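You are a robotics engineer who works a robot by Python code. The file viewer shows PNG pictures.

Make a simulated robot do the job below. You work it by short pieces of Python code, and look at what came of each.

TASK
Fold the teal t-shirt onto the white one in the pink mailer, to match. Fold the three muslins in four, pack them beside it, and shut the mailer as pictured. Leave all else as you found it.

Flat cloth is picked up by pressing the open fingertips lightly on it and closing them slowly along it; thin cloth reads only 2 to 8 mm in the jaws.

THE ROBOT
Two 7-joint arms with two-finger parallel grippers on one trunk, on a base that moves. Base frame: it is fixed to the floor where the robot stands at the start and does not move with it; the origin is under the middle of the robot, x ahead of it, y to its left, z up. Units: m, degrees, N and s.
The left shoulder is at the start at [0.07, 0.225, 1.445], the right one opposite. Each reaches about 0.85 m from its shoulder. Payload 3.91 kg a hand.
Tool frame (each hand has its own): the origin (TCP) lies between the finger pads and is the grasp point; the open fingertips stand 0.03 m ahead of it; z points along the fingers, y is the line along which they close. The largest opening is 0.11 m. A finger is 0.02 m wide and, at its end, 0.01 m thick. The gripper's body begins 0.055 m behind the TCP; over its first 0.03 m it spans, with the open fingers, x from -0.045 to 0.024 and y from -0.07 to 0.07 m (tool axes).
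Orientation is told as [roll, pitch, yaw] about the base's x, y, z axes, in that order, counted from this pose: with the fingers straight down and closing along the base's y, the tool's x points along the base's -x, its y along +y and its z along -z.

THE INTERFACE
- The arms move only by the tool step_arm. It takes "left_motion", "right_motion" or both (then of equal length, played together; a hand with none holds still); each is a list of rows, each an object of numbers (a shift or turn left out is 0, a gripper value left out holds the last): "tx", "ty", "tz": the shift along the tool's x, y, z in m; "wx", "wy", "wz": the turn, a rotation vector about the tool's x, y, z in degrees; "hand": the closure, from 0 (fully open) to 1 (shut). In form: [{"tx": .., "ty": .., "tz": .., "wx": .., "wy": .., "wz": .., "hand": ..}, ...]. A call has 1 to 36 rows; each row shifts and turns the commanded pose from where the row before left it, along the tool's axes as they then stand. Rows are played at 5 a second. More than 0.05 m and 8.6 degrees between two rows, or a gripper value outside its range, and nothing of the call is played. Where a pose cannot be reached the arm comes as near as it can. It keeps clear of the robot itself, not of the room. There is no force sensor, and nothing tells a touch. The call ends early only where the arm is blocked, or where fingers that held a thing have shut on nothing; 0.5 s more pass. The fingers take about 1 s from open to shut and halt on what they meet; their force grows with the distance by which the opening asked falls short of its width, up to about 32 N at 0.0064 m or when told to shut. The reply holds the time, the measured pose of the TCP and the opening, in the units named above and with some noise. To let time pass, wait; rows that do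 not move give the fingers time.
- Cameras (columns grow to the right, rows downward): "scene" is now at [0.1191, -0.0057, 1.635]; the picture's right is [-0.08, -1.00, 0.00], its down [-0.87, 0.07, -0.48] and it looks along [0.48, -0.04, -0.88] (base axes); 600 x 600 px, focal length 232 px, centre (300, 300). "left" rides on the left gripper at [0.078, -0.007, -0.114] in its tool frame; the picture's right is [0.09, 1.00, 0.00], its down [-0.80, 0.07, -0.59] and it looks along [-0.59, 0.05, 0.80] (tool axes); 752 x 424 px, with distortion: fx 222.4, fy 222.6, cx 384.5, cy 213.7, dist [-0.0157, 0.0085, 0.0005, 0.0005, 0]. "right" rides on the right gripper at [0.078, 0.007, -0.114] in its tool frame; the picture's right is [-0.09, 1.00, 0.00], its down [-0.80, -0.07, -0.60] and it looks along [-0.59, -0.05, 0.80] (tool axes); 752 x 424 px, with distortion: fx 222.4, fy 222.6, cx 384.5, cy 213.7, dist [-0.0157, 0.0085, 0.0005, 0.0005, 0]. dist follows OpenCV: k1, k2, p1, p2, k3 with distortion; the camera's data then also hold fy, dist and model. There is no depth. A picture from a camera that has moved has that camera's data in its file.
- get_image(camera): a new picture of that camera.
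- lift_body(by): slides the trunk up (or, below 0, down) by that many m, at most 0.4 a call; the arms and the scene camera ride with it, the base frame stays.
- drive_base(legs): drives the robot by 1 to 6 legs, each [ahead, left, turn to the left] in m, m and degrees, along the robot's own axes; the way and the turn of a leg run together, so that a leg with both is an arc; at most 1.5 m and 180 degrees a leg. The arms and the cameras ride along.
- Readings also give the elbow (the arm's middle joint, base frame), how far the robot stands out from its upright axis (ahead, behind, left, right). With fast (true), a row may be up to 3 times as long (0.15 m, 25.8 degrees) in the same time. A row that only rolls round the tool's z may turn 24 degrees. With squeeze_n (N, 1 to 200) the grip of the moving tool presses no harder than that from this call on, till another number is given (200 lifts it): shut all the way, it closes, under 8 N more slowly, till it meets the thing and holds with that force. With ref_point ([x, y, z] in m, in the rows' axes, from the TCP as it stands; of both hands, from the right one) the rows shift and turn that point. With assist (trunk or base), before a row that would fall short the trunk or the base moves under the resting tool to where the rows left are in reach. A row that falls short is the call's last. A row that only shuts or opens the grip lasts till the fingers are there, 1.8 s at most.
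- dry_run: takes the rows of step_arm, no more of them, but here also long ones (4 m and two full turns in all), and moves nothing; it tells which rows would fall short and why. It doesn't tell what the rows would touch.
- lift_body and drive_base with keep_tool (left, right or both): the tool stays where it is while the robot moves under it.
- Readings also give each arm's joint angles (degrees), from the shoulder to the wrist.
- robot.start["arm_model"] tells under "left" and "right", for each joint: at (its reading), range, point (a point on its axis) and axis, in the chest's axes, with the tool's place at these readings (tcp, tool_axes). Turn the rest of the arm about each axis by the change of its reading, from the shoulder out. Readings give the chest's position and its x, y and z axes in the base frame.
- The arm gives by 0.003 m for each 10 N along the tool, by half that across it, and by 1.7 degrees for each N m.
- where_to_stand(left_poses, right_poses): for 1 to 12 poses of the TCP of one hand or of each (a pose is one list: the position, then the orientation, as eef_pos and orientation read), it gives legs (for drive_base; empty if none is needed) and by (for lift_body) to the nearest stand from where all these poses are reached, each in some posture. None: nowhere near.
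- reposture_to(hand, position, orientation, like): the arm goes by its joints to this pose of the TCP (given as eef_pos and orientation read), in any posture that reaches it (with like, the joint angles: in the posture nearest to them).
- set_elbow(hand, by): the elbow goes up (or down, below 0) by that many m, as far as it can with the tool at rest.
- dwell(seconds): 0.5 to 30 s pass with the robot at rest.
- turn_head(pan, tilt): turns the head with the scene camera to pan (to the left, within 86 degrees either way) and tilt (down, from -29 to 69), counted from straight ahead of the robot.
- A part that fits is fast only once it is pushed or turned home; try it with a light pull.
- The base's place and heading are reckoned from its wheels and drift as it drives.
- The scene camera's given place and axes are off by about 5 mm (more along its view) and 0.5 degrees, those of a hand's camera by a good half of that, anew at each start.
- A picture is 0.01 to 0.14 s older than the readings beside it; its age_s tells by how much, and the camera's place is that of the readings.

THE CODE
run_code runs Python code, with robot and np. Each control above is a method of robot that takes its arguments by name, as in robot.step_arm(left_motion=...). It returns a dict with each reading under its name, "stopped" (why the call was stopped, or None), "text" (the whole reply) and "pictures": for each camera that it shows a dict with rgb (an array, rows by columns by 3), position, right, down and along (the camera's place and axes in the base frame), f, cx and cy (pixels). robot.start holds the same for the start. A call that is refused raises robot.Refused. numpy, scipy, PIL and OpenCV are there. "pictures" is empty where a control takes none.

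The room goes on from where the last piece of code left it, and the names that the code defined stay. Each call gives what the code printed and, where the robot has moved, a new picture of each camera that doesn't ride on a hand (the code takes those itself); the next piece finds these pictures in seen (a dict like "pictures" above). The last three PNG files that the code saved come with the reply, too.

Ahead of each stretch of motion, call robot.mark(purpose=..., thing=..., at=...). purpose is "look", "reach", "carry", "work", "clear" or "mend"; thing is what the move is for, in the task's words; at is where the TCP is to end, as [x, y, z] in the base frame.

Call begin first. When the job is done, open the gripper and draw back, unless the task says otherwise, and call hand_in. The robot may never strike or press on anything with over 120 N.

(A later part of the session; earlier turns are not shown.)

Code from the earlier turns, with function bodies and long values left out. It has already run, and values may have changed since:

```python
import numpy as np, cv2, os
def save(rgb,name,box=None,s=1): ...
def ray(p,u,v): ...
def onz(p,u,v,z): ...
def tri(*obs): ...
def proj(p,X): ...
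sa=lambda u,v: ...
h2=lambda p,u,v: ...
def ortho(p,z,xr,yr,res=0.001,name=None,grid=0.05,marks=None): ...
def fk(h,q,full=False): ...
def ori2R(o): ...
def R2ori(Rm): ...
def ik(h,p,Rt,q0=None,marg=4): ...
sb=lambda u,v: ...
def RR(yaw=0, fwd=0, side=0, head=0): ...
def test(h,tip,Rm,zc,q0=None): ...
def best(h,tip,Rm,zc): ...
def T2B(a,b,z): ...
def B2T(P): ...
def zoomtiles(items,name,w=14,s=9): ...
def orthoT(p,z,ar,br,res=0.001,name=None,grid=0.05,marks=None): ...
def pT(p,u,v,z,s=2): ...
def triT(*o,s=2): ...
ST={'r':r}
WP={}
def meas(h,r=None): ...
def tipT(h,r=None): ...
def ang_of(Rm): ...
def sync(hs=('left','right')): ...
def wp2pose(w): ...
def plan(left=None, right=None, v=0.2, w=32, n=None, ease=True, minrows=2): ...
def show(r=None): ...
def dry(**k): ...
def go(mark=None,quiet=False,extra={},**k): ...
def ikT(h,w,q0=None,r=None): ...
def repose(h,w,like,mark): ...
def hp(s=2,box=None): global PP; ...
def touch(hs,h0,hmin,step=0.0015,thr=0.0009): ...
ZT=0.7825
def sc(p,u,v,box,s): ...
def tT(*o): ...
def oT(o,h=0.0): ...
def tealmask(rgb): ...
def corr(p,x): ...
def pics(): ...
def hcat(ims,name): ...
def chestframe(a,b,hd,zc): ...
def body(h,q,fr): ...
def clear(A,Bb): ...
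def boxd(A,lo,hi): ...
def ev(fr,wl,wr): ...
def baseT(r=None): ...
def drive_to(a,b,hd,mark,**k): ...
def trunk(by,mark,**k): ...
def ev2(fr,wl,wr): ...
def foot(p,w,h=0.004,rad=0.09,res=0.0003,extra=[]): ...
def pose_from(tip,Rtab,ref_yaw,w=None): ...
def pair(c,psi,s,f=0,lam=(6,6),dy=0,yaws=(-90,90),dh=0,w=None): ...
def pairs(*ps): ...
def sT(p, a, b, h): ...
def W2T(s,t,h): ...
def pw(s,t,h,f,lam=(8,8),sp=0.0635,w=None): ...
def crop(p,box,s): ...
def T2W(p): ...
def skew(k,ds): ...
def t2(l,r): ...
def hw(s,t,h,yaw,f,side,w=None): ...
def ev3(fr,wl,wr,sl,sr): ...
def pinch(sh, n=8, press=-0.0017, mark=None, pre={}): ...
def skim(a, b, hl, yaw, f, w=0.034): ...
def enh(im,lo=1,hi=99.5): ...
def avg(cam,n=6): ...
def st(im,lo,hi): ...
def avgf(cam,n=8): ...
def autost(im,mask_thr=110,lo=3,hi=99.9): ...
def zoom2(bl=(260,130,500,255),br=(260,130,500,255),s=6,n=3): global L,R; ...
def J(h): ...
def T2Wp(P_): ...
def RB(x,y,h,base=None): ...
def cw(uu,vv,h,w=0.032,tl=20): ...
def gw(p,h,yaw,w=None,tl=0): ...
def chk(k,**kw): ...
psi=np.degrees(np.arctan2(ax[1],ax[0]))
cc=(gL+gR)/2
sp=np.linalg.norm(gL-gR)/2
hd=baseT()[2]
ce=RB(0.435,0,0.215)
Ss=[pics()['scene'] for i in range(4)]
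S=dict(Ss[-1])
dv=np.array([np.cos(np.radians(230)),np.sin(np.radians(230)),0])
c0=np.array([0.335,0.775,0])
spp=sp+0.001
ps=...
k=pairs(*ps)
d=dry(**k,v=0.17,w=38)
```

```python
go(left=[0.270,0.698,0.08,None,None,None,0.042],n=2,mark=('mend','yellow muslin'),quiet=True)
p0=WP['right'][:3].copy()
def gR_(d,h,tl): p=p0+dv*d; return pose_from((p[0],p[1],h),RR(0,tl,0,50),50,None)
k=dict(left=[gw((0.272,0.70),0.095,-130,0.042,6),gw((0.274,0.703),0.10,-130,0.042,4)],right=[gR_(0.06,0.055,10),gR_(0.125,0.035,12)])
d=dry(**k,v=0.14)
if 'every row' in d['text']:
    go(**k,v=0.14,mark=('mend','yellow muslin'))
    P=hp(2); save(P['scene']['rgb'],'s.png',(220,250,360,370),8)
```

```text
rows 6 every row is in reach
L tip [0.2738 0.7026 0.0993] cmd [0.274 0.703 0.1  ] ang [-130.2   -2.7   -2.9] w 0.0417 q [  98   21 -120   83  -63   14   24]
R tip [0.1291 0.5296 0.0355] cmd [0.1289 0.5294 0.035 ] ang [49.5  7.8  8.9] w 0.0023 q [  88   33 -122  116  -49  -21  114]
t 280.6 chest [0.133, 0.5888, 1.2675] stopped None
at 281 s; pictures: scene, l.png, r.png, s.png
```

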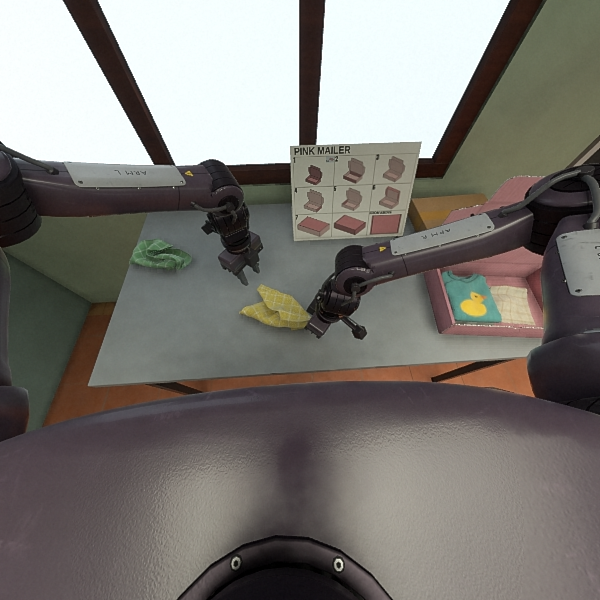

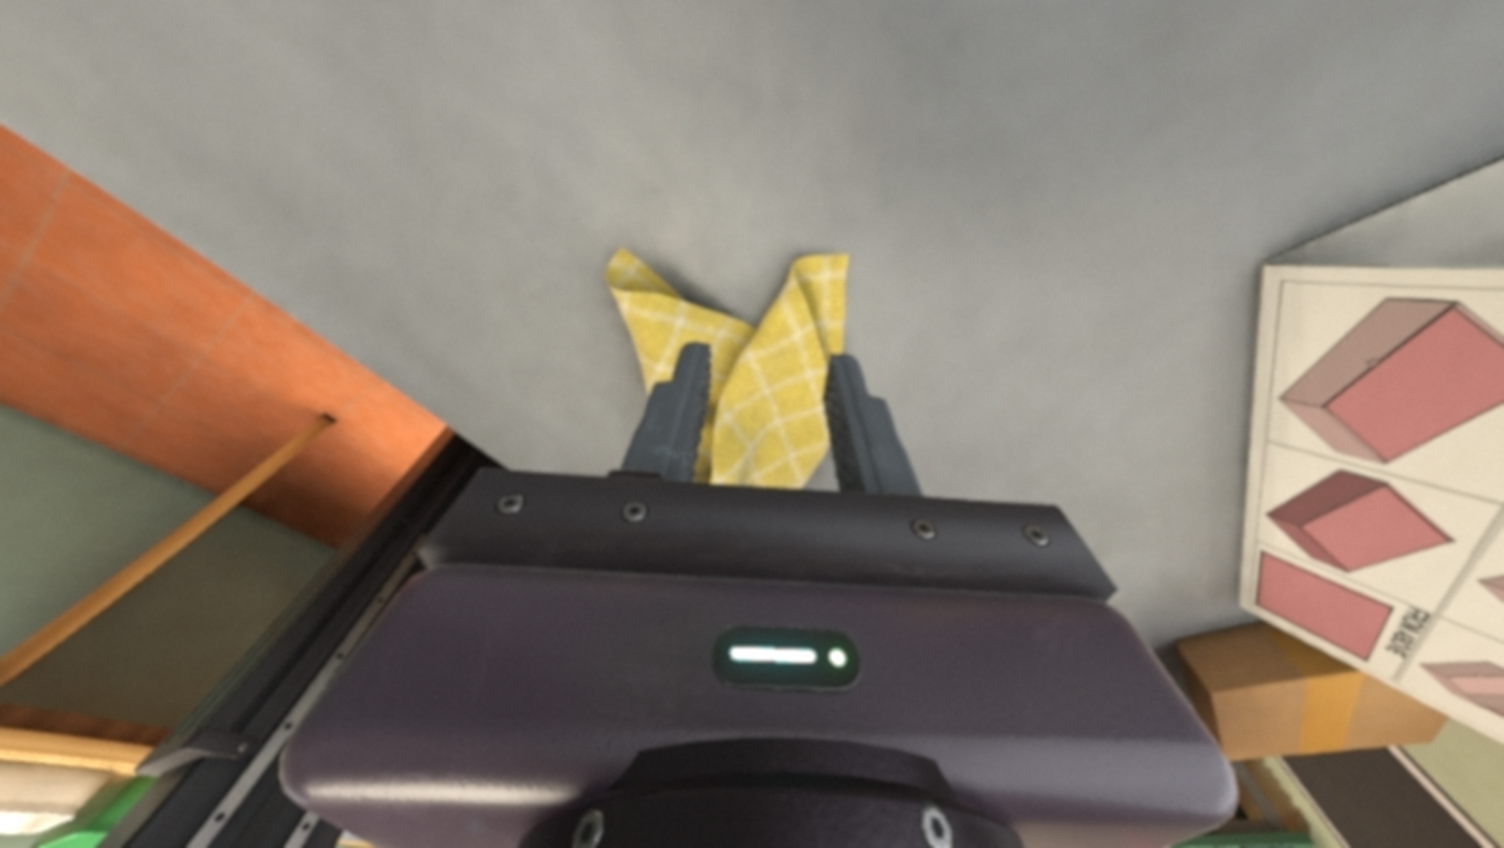

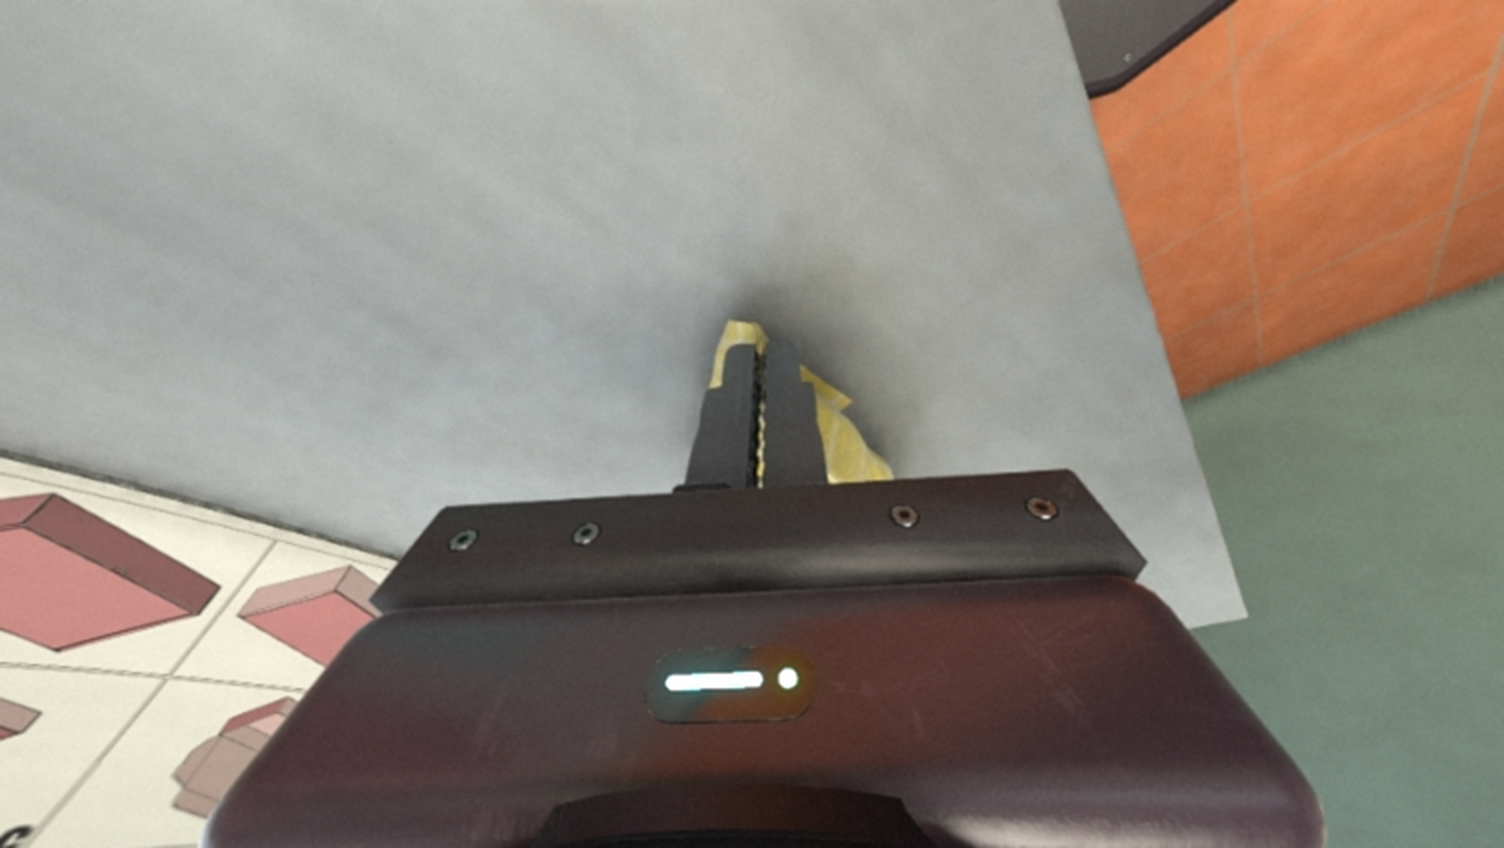

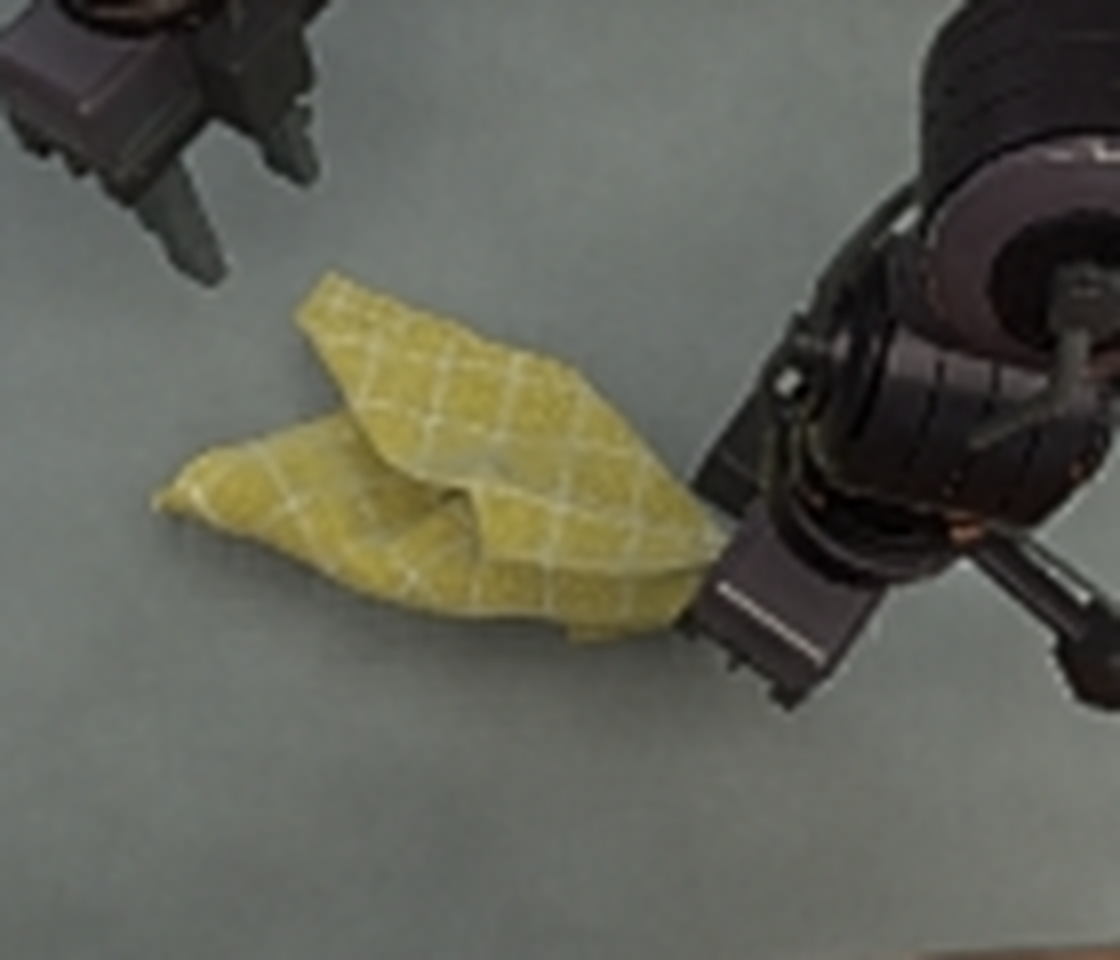

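```python
L=avgf('left',4); save(L['rgb'],'l.png',(285,110,445,250),9)
Ss=[pics()['scene'] for i in range(4)]; S=dict(Ss[-1]); S['rgb']=np.mean([s['rgb'].astype(float) for s in Ss],0).round().astype(np.uint8)
a1=orthoT(S,ZT+0.003,(0.08,0.38),(0.50,0.82),0.0004,None,0.02)
a2=orthoT(L,ZT+0.003,(0.08,0.38),(0.50,0.82),0.0004,None,0.02)
hcat([a1,a2],'o.png')
```

```text
at 281 s; pictures: l.png, o.png
```

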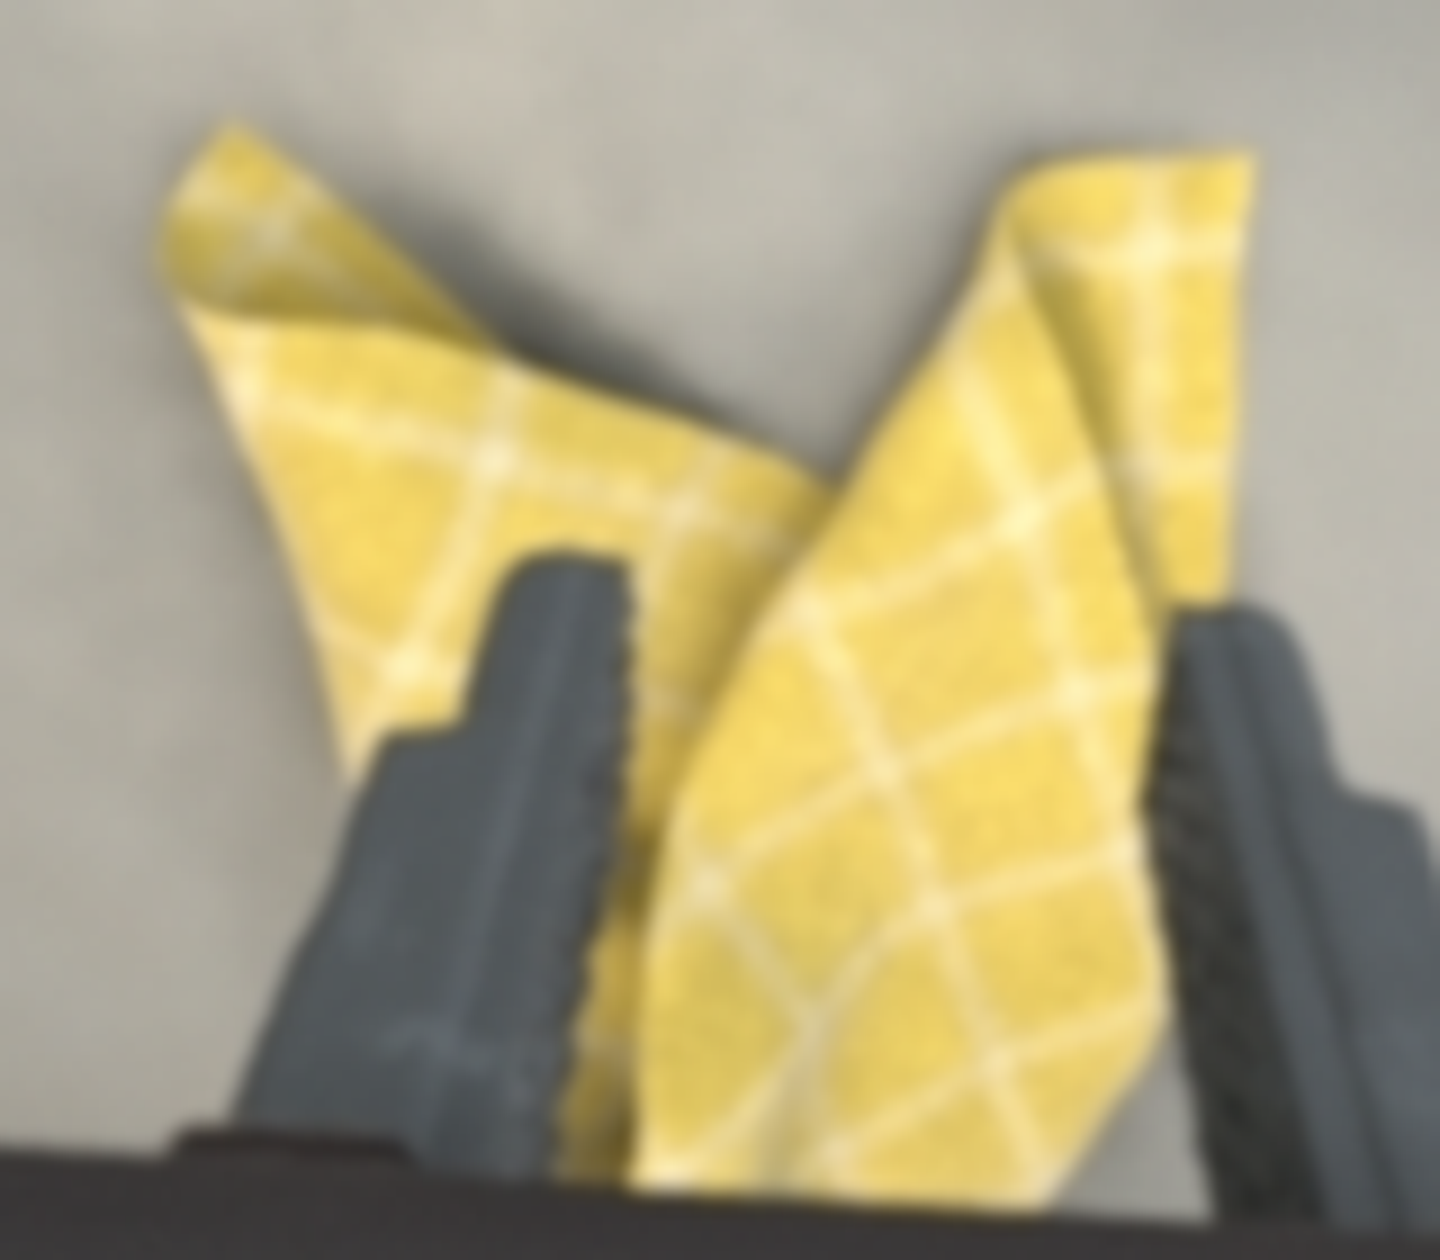

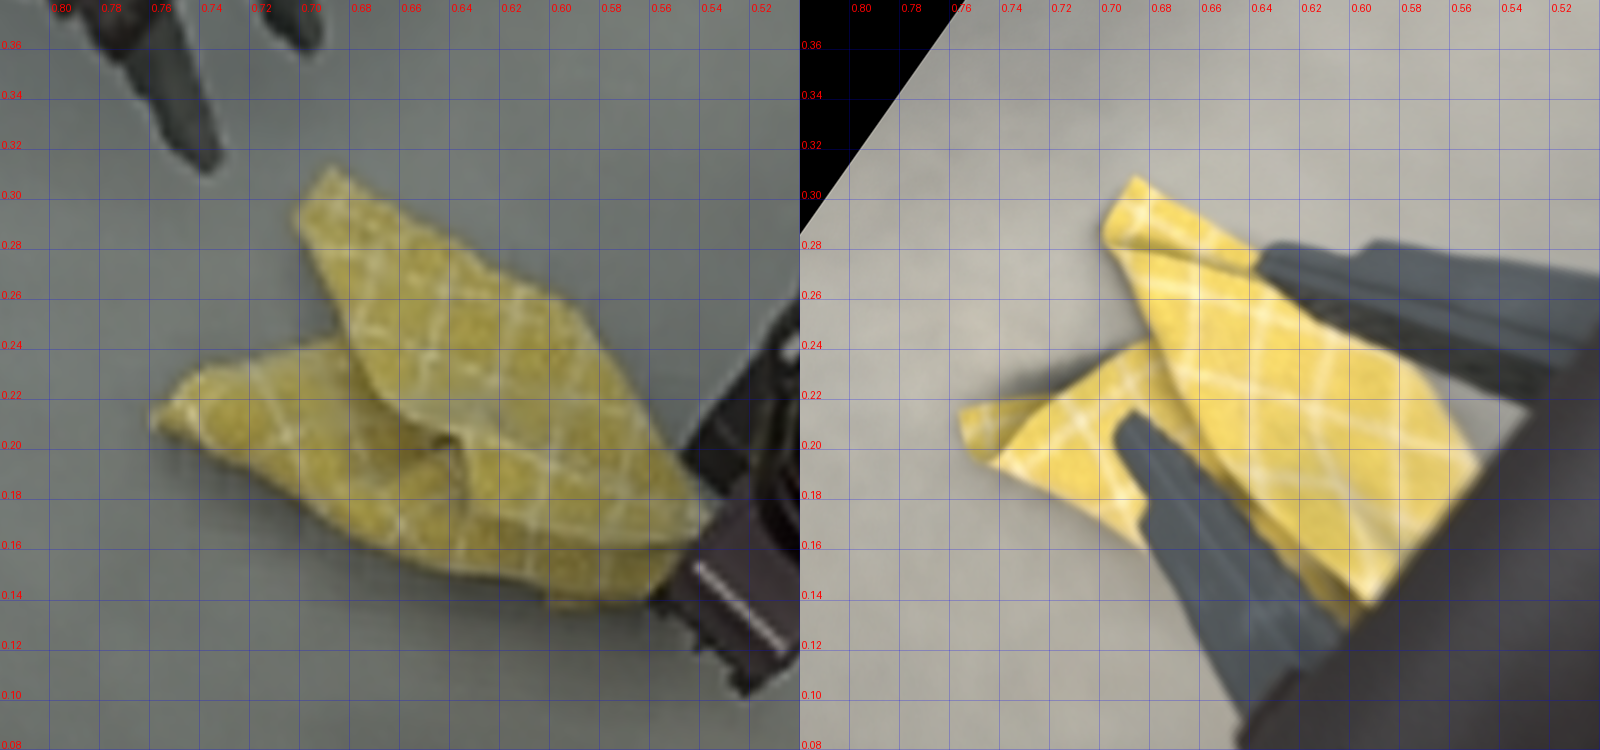

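```python
fw=np.array([np.cos(np.radians(-40)),np.sin(np.radians(-40))])
def hl(p,h,f=0,w=0.042,hd=-40,lam=2): return pose_from((p[0],p[1],h),RR(-90,f,-lam,hd),-90+hd,w)
n0=np.array([0.296,0.680]); cA=n0+0.026*fw
k=dict(left=[hl(cA+[-0.004,0.004],0.03,7),hl(cA,0.0018,8)])
d=dry(**k,v=0.12)
if 'every row' in d['text']:
    go(**k,v=0.12,mark=('mend','yellow muslin','left'))
    L=avgf('left',2); save(L['rgb'],'a.png',(260,100,520,255),4)
    print('give',tipT('left')[2]-WP['left'][2])
k=dict(left=[hl(cA+[0.028,-0.035],0.0018,8),hl(cA+[0.05,-0.078],0.0018,8)])
d=dry(**k,v=0.1)
```

```text
rows 6 every row is in reach
L tip [0.3156 0.6623 0.0034] cmd [0.3159 0.6633 0.0018] ang [-130.1    4.9   -6.4] w 0.0417 q [  85   12 -123   67  -48    7   21]
R tip [0.1287 0.5294 0.0359] cmd [0.1289 0.5294 0.035 ] ang [49.5  7.9  8.9] w 0.0023 q [  88   33 -122  115  -49  -21  114]
t 282.2 chest [0.132, 0.5883, 1.2683] stopped None
give 0.0015977949843576597
rows 6 every row is in reach
at 282 s; pictures: scene, a.png
```

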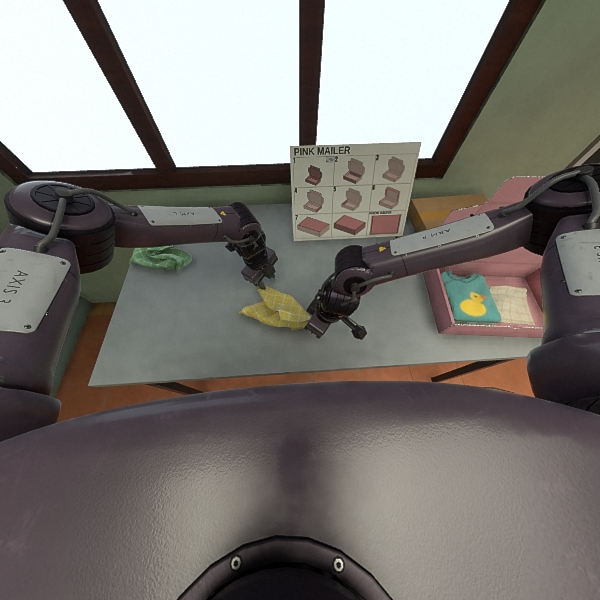

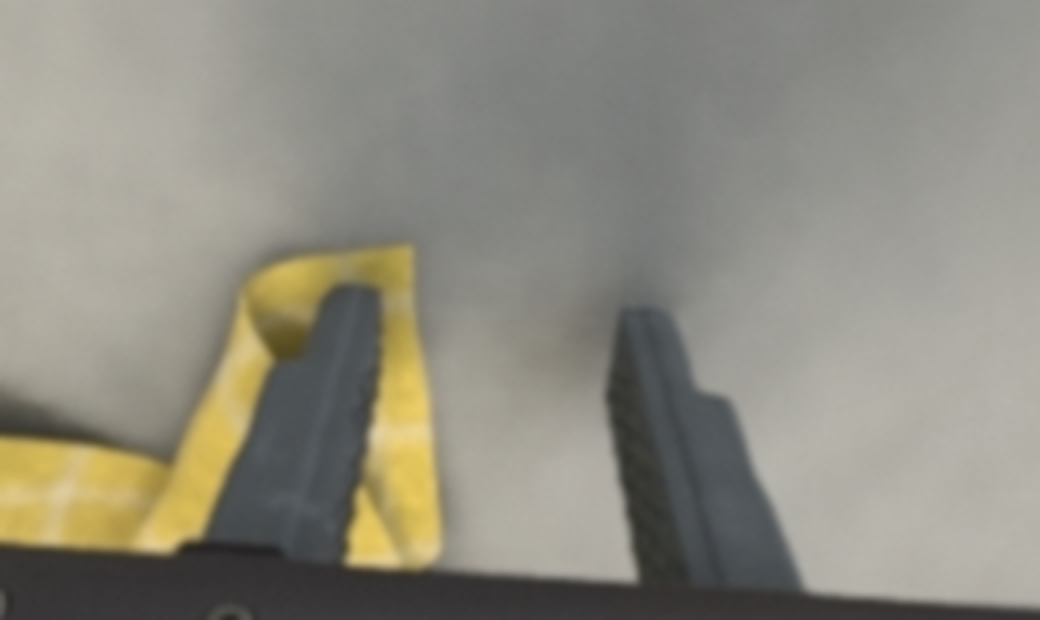

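```python
go(**k,v=0.1,mark=('mend','yellow muslin','left'))
P=hp(2); S=P['scene']; orthoT(S,ZT+0.003,(0.08,0.42),(0.46,0.82),0.0004,'o.png',0.02)
```

```text
L tip [0.3653 0.5849 0.0033] cmd [0.3659 0.5853 0.0018] ang [-130.1    4.8   -6.2] w 0.0421 q [  78  -11 -127   32  -52   21   17]
R tip [0.129  0.5292 0.0362] cmd [0.1289 0.5294 0.035 ] ang [49.5  7.9  8.9] w 0.0023 q [  88   33 -122  116  -49  -21  114]
t 284.0 chest [0.1325, 0.5882, 1.2682] stopped None
at 284 s; pictures: scene, l.png, r.png, o.png
```

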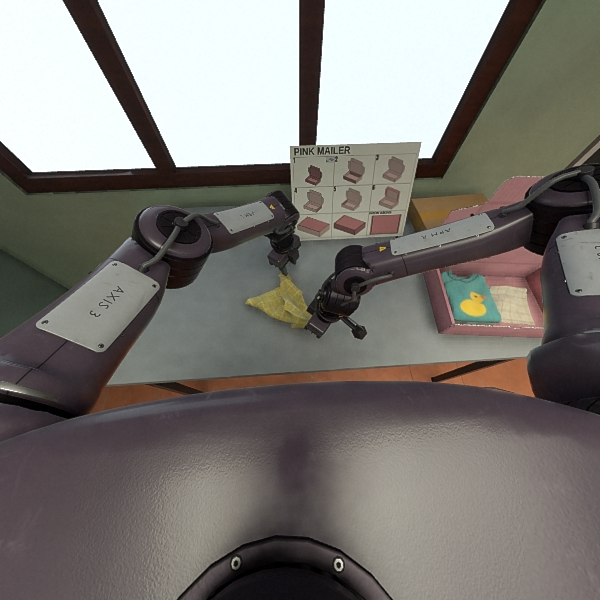

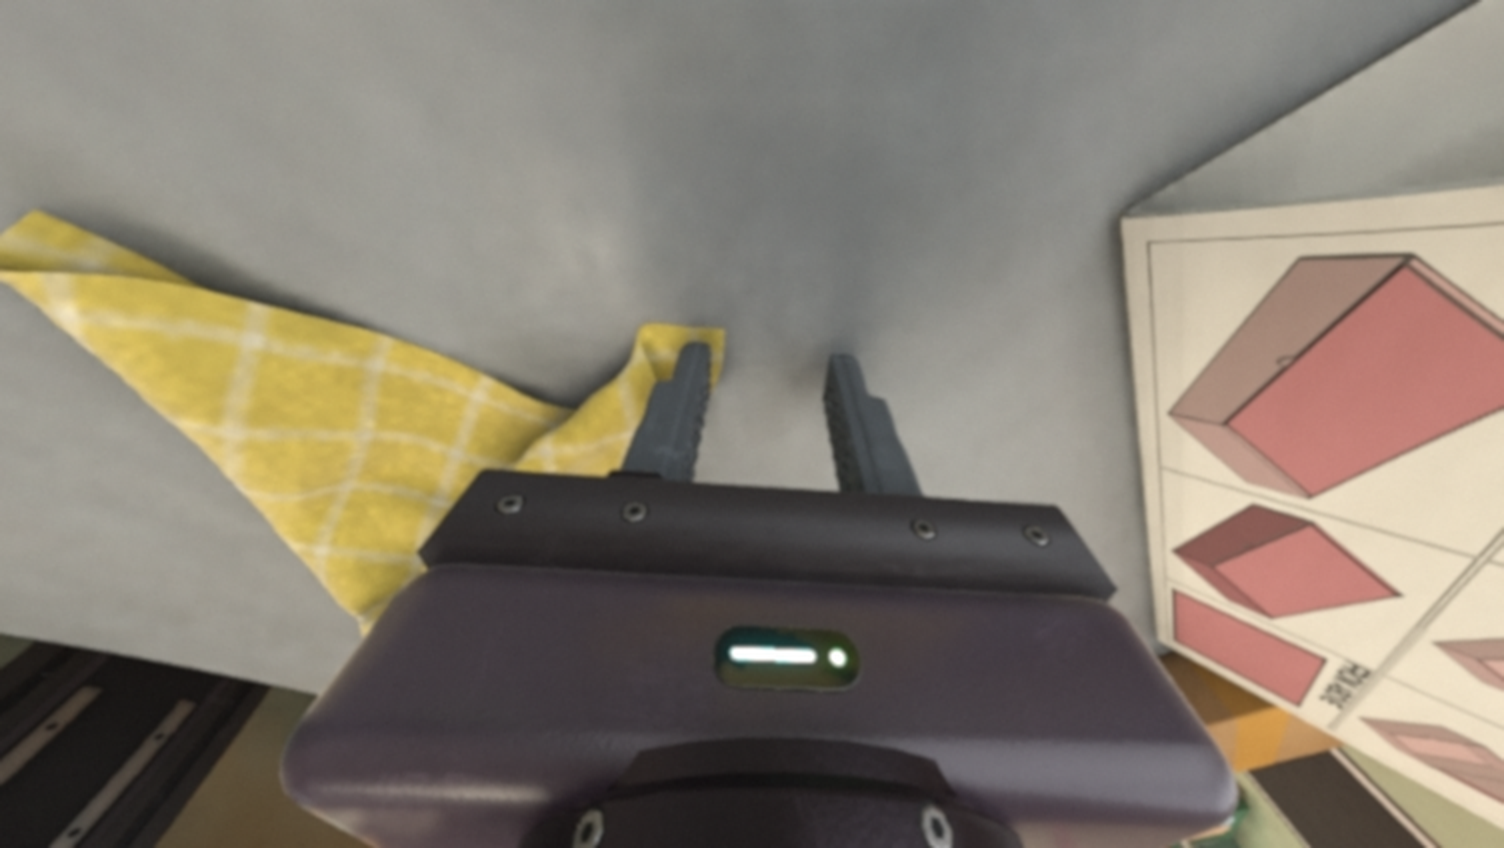

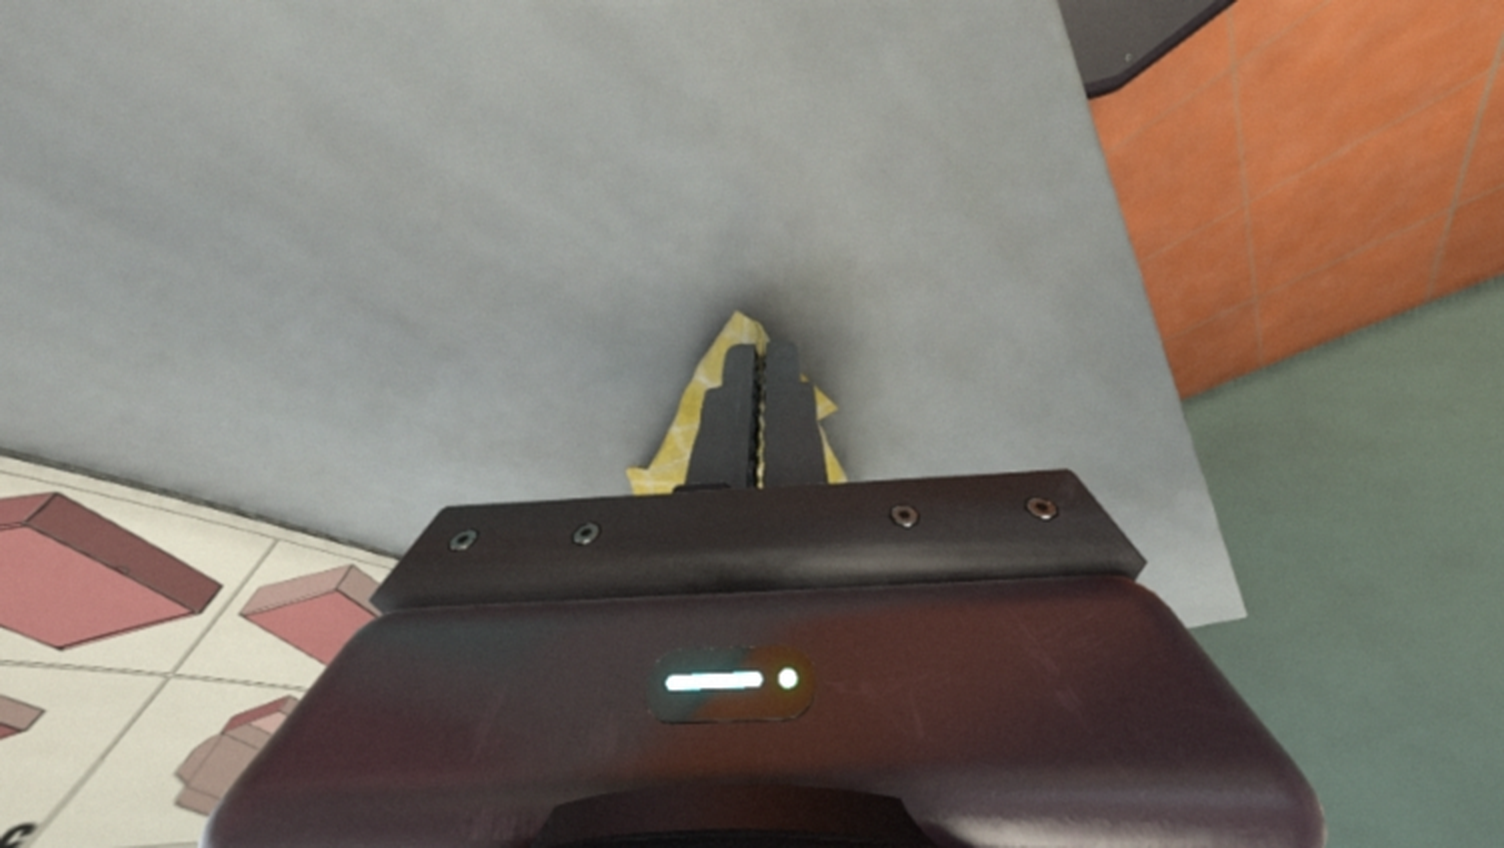

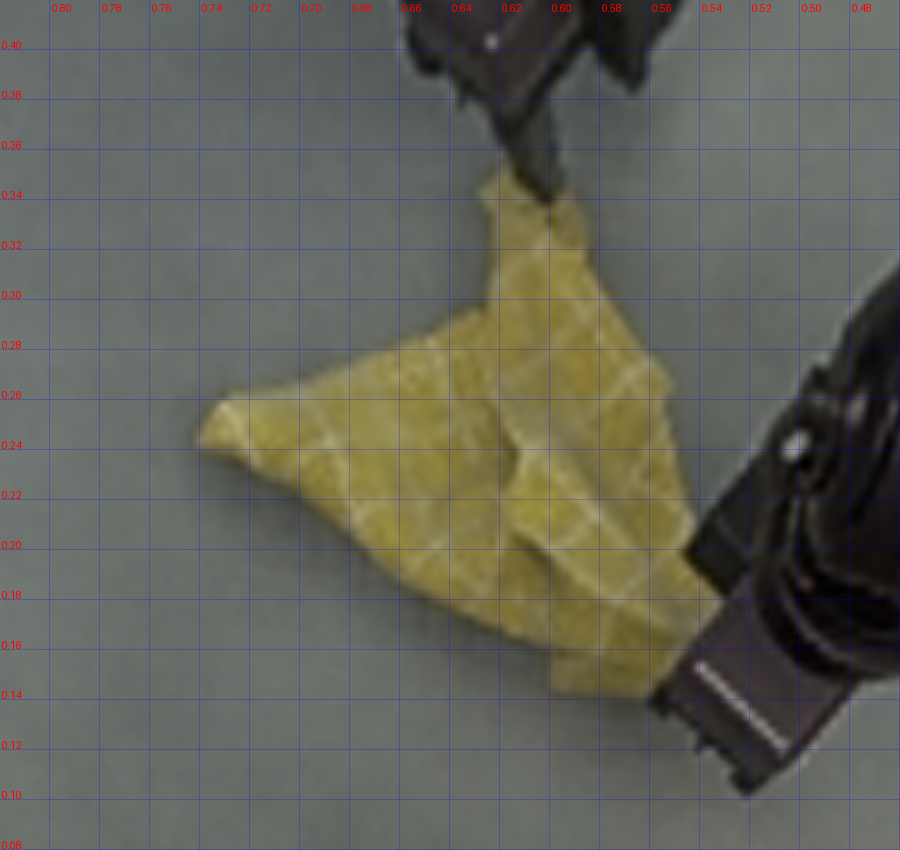

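```python
L=avgf('left',4)
orthoT(L,ZT+0.002,(0.20,0.37),(0.57,0.76),0.0002,'o.png',0.01)
save(L['rgb'],'l.png',(150,140,380,255),6)
for n_,p_ in dict(l3=(255,303),l4=(383,338),l5=(485,375),l5i=(445,470),pleat=(575,408),pleat2=(510,466)).items(): print(n_,oT(h2(L,*p_),0.002),oT(h2(L,*p_),0.012))
```

```text
l3 [0.2607 0.698  0.002 ] [0.2705 0.6956 0.012 ]
l4 [0.2758 0.6715 0.002 ] [0.2845 0.671  0.012 ]
l5 [0.2869 0.6445 0.002 ] [0.2948 0.6459 0.012 ]
l5i [0.2381 0.6285 0.002 ] [0.2495 0.631  0.012 ]
pleat [0.2983 0.6164 0.002 ] [0.3054 0.6198 0.012 ]
pleat2 [0.2574 0.6139 0.002 ] [0.2674 0.6175 0.012 ]
at 284 s; pictures: o.png, l.png
```

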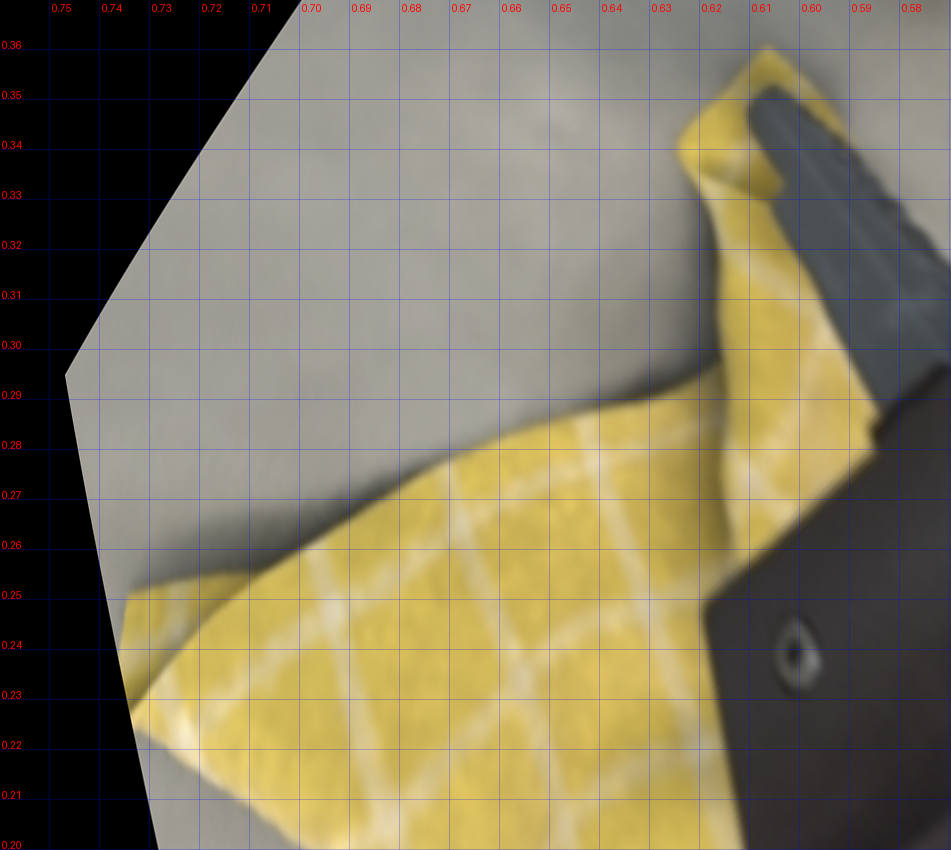

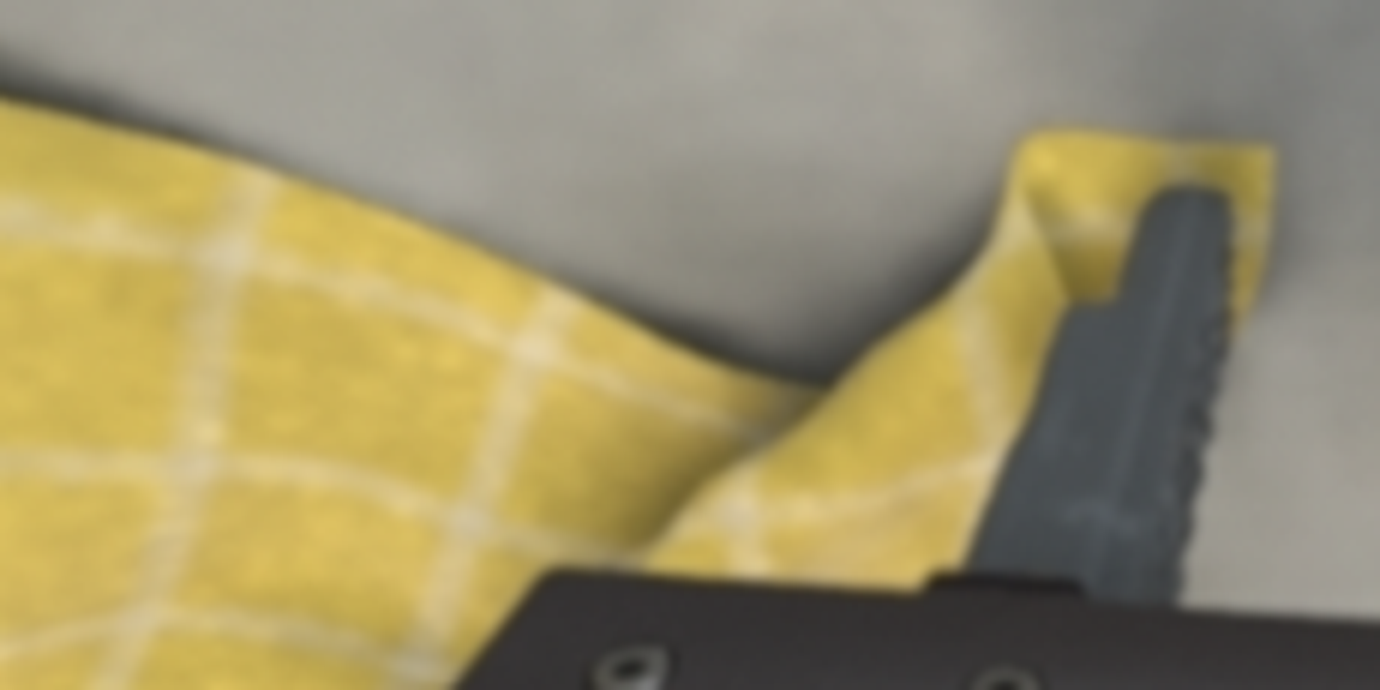

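```python
eL=np.array([0.2869,0.6445]); dL=np.array([np.cos(np.radians(198)),np.sin(np.radians(198))]); gL=eL+0.009*dL+0.001*np.array([-0.31,0.95])
k=dict(left=[hl(cA+[0.046,-0.072],0.025,8),gw((0.31,0.635),0.04,-150,0.034,3),gw(gL+[0,0.004],0.018,-162,0.034,1),gw(gL,0.005,-162,0.034,1)])
d=dry(**k,v=0.13,w=40)
if 'every row' in d['text']:
    go(**k,v=0.13,w=40,mark=('mend','yellow muslin','left'))
    L=avgf('left',2); save(L['rgb'],'a.png',(230,100,540,255),4)
```

```text
rows 8 every row is in reach
L tip [0.2783 0.6423 0.0044] cmd [0.278  0.6427 0.005 ] ang [-162.1   -0.9   -0.2] w 0.0339 q [  88    3 -129   66  -53   14   -2]
R tip [0.1292 0.5292 0.0361] cmd [0.1289 0.5294 0.035 ] ang [49.5  7.9  9. ] w 0.0023 q [  88   33 -122  116  -49  -21  114]
t 286.7 chest [0.133, 0.5883, 1.2682] stopped None
at 287 s; pictures: scene, a.png
```

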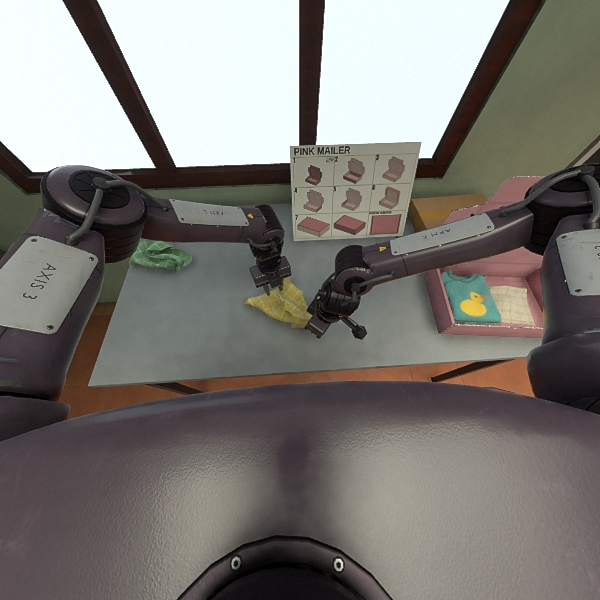

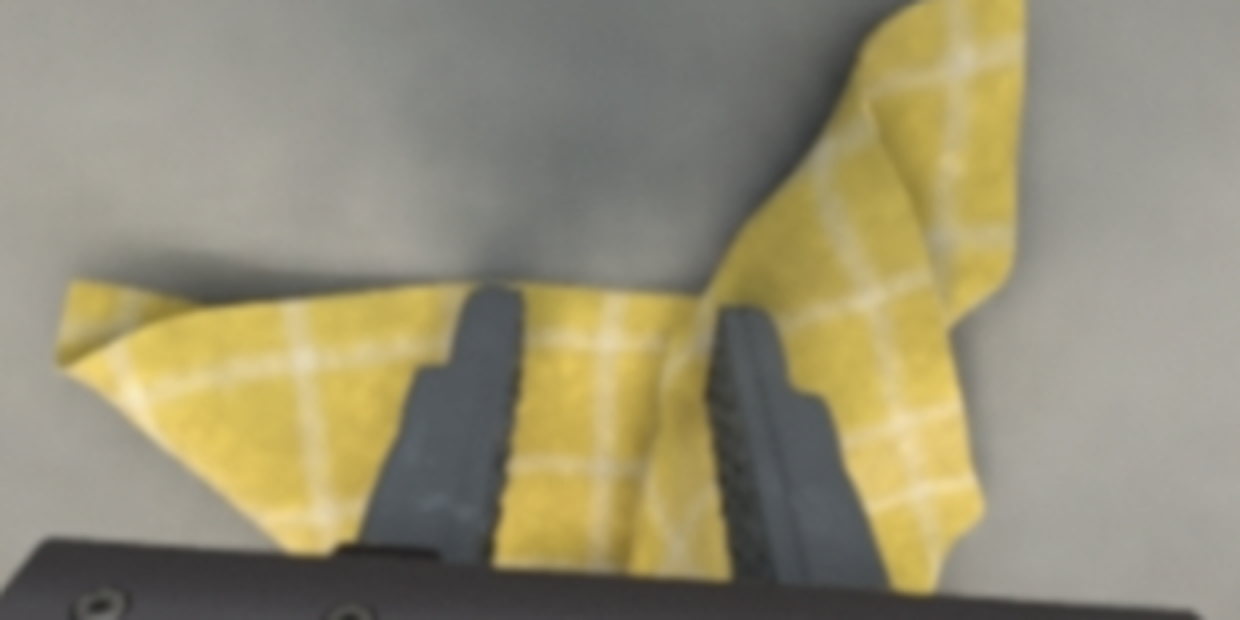

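```python
L=avgf('left',2); bx=(230,100,540,255)
e5=oT(sc(L,612,292,bx,4),0.001)[:2]; i5=oT(sc(L,603,465,bx,4),0.001)[:2]; print(e5,i5)
cf=np.array([np.cos(np.radians(-72)),np.sin(np.radians(-72))]); gL=e5+0.011*dL
def hm(o,h,w,f): return hl(gL+o*cf,h,f,w,-72,1)
k=dict(left=[hm(0.002,0.028,0.034,0),hm(-0.014,0.03,0.013,2)])
go(**k,v=0.08,mark=('mend','yellow muslin','left'),quiet=True)
go(left=hm(-0.014,-0.0008,0.013,3),v=0.06,quiet=True)
print('give',tipT('left')[2]-WP['left'][2],ST['r']['left_gripper_width'])
L=avgf('left',2); save(L['rgb'],'a.png',bx,4)
```

```text
[0.2835 0.6462] [0.2461 0.6326]
give 0.0008448099107861463 0.0129
at 290 s; pictures: scene, a.png
```

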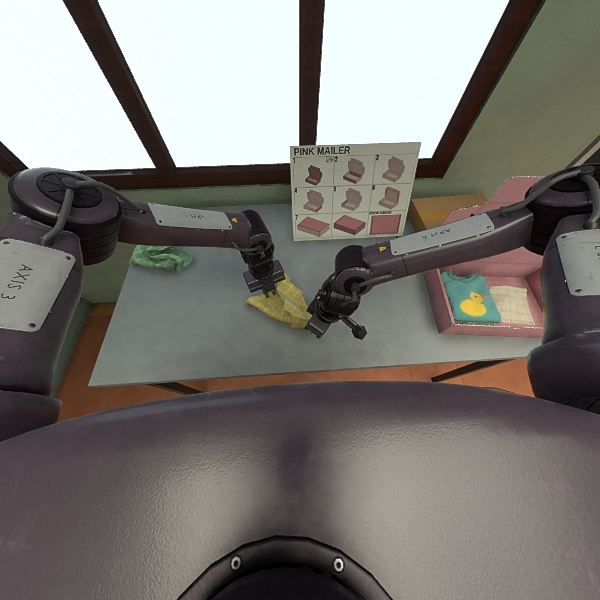

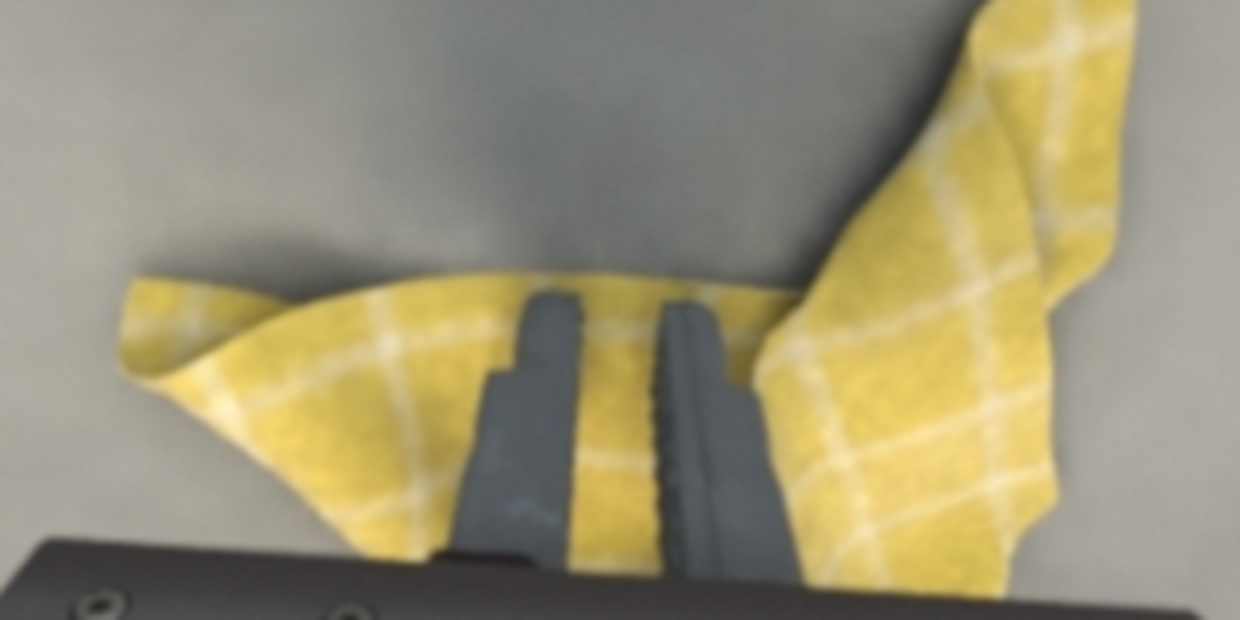

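```python
go(left=hm(0.0,-0.0003,0.041,2.5),n=5,ease=False,mark=('mend','yellow muslin','left'))
L=avgf('left',2); save(L['rgb'],'a.png',bx,4)
```

```text
L tip [2.731e-01 6.433e-01 4.000e-04] cmd [ 2.730e-01  6.428e-01 -3.000e-04] ang [-1.62e+02 -1.00e-01 -2.50e+00] w 0.0406 q [  87    6 -127   70  -51   11   -3]
R tip [0.1292 0.5292 0.0361] cmd [0.1289 0.5294 0.035 ] ang [49.5  7.9  8.9] w 0.0023 q [  88   33 -122  116  -49  -21  114]
t 290.8 chest [0.1328, 0.5883, 1.2682] stopped None
at 291 s; pictures: scene, a.png
```

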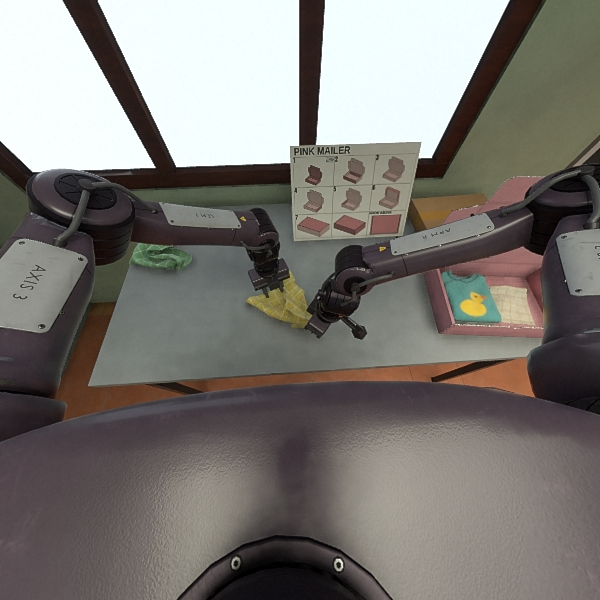

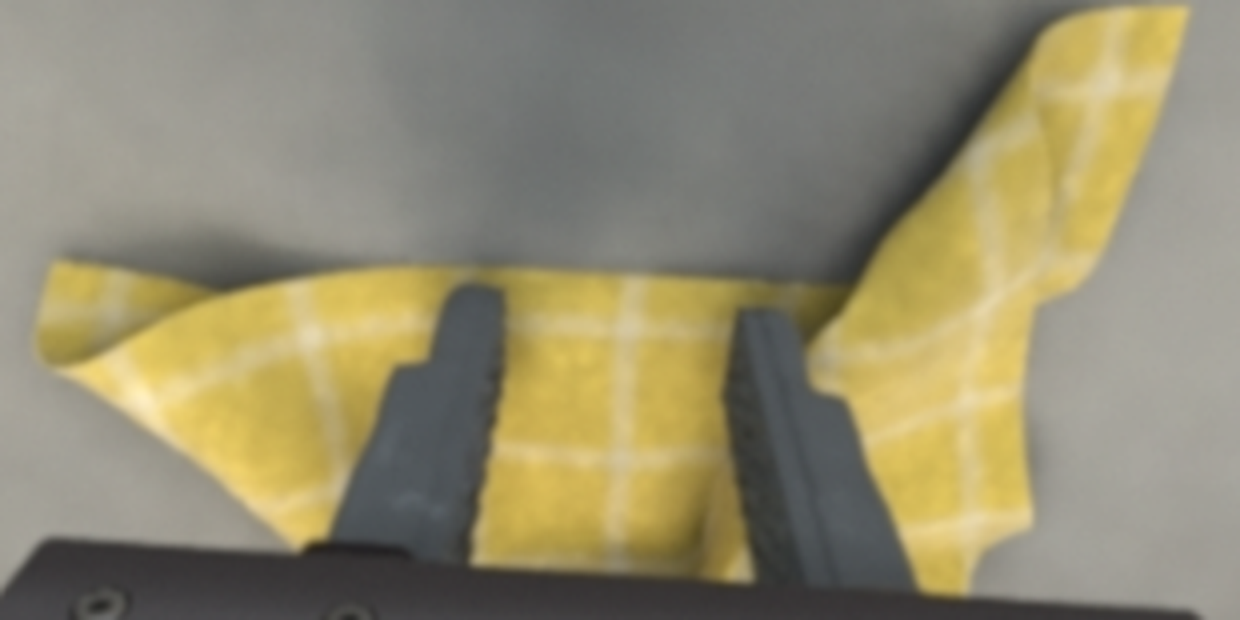

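```python
go(left=hm(0.0008,-0.0028,0.041,0),v=0.04,mark=('mend','yellow muslin','left'),quiet=True)
print('give',tipT('left')[2]-WP['left'][2])
go(left=[None]*6+[0.0],n=5,ease=False)
L=avgf('left',2); save(L['rgb'],'a.png',bx,4)
```

```text
give 0.002004569145308308
L tip [ 0.2743  0.6411 -0.0008] cmd [ 0.2733  0.642  -0.0028] ang [-162.    -0.9   -0.3] w 0.002 q [  87    3 -128   66  -53   12   -3]
R tip [0.129  0.5292 0.0362] cmd [0.1289 0.5294 0.035 ] ang [49.5  7.9  8.9] w 0.0023 q [  88   33 -122  116  -49  -21  114]
t 293.9 chest [0.1323, 0.5882, 1.2682] stopped None
at 294 s; pictures: scene, a.png
```

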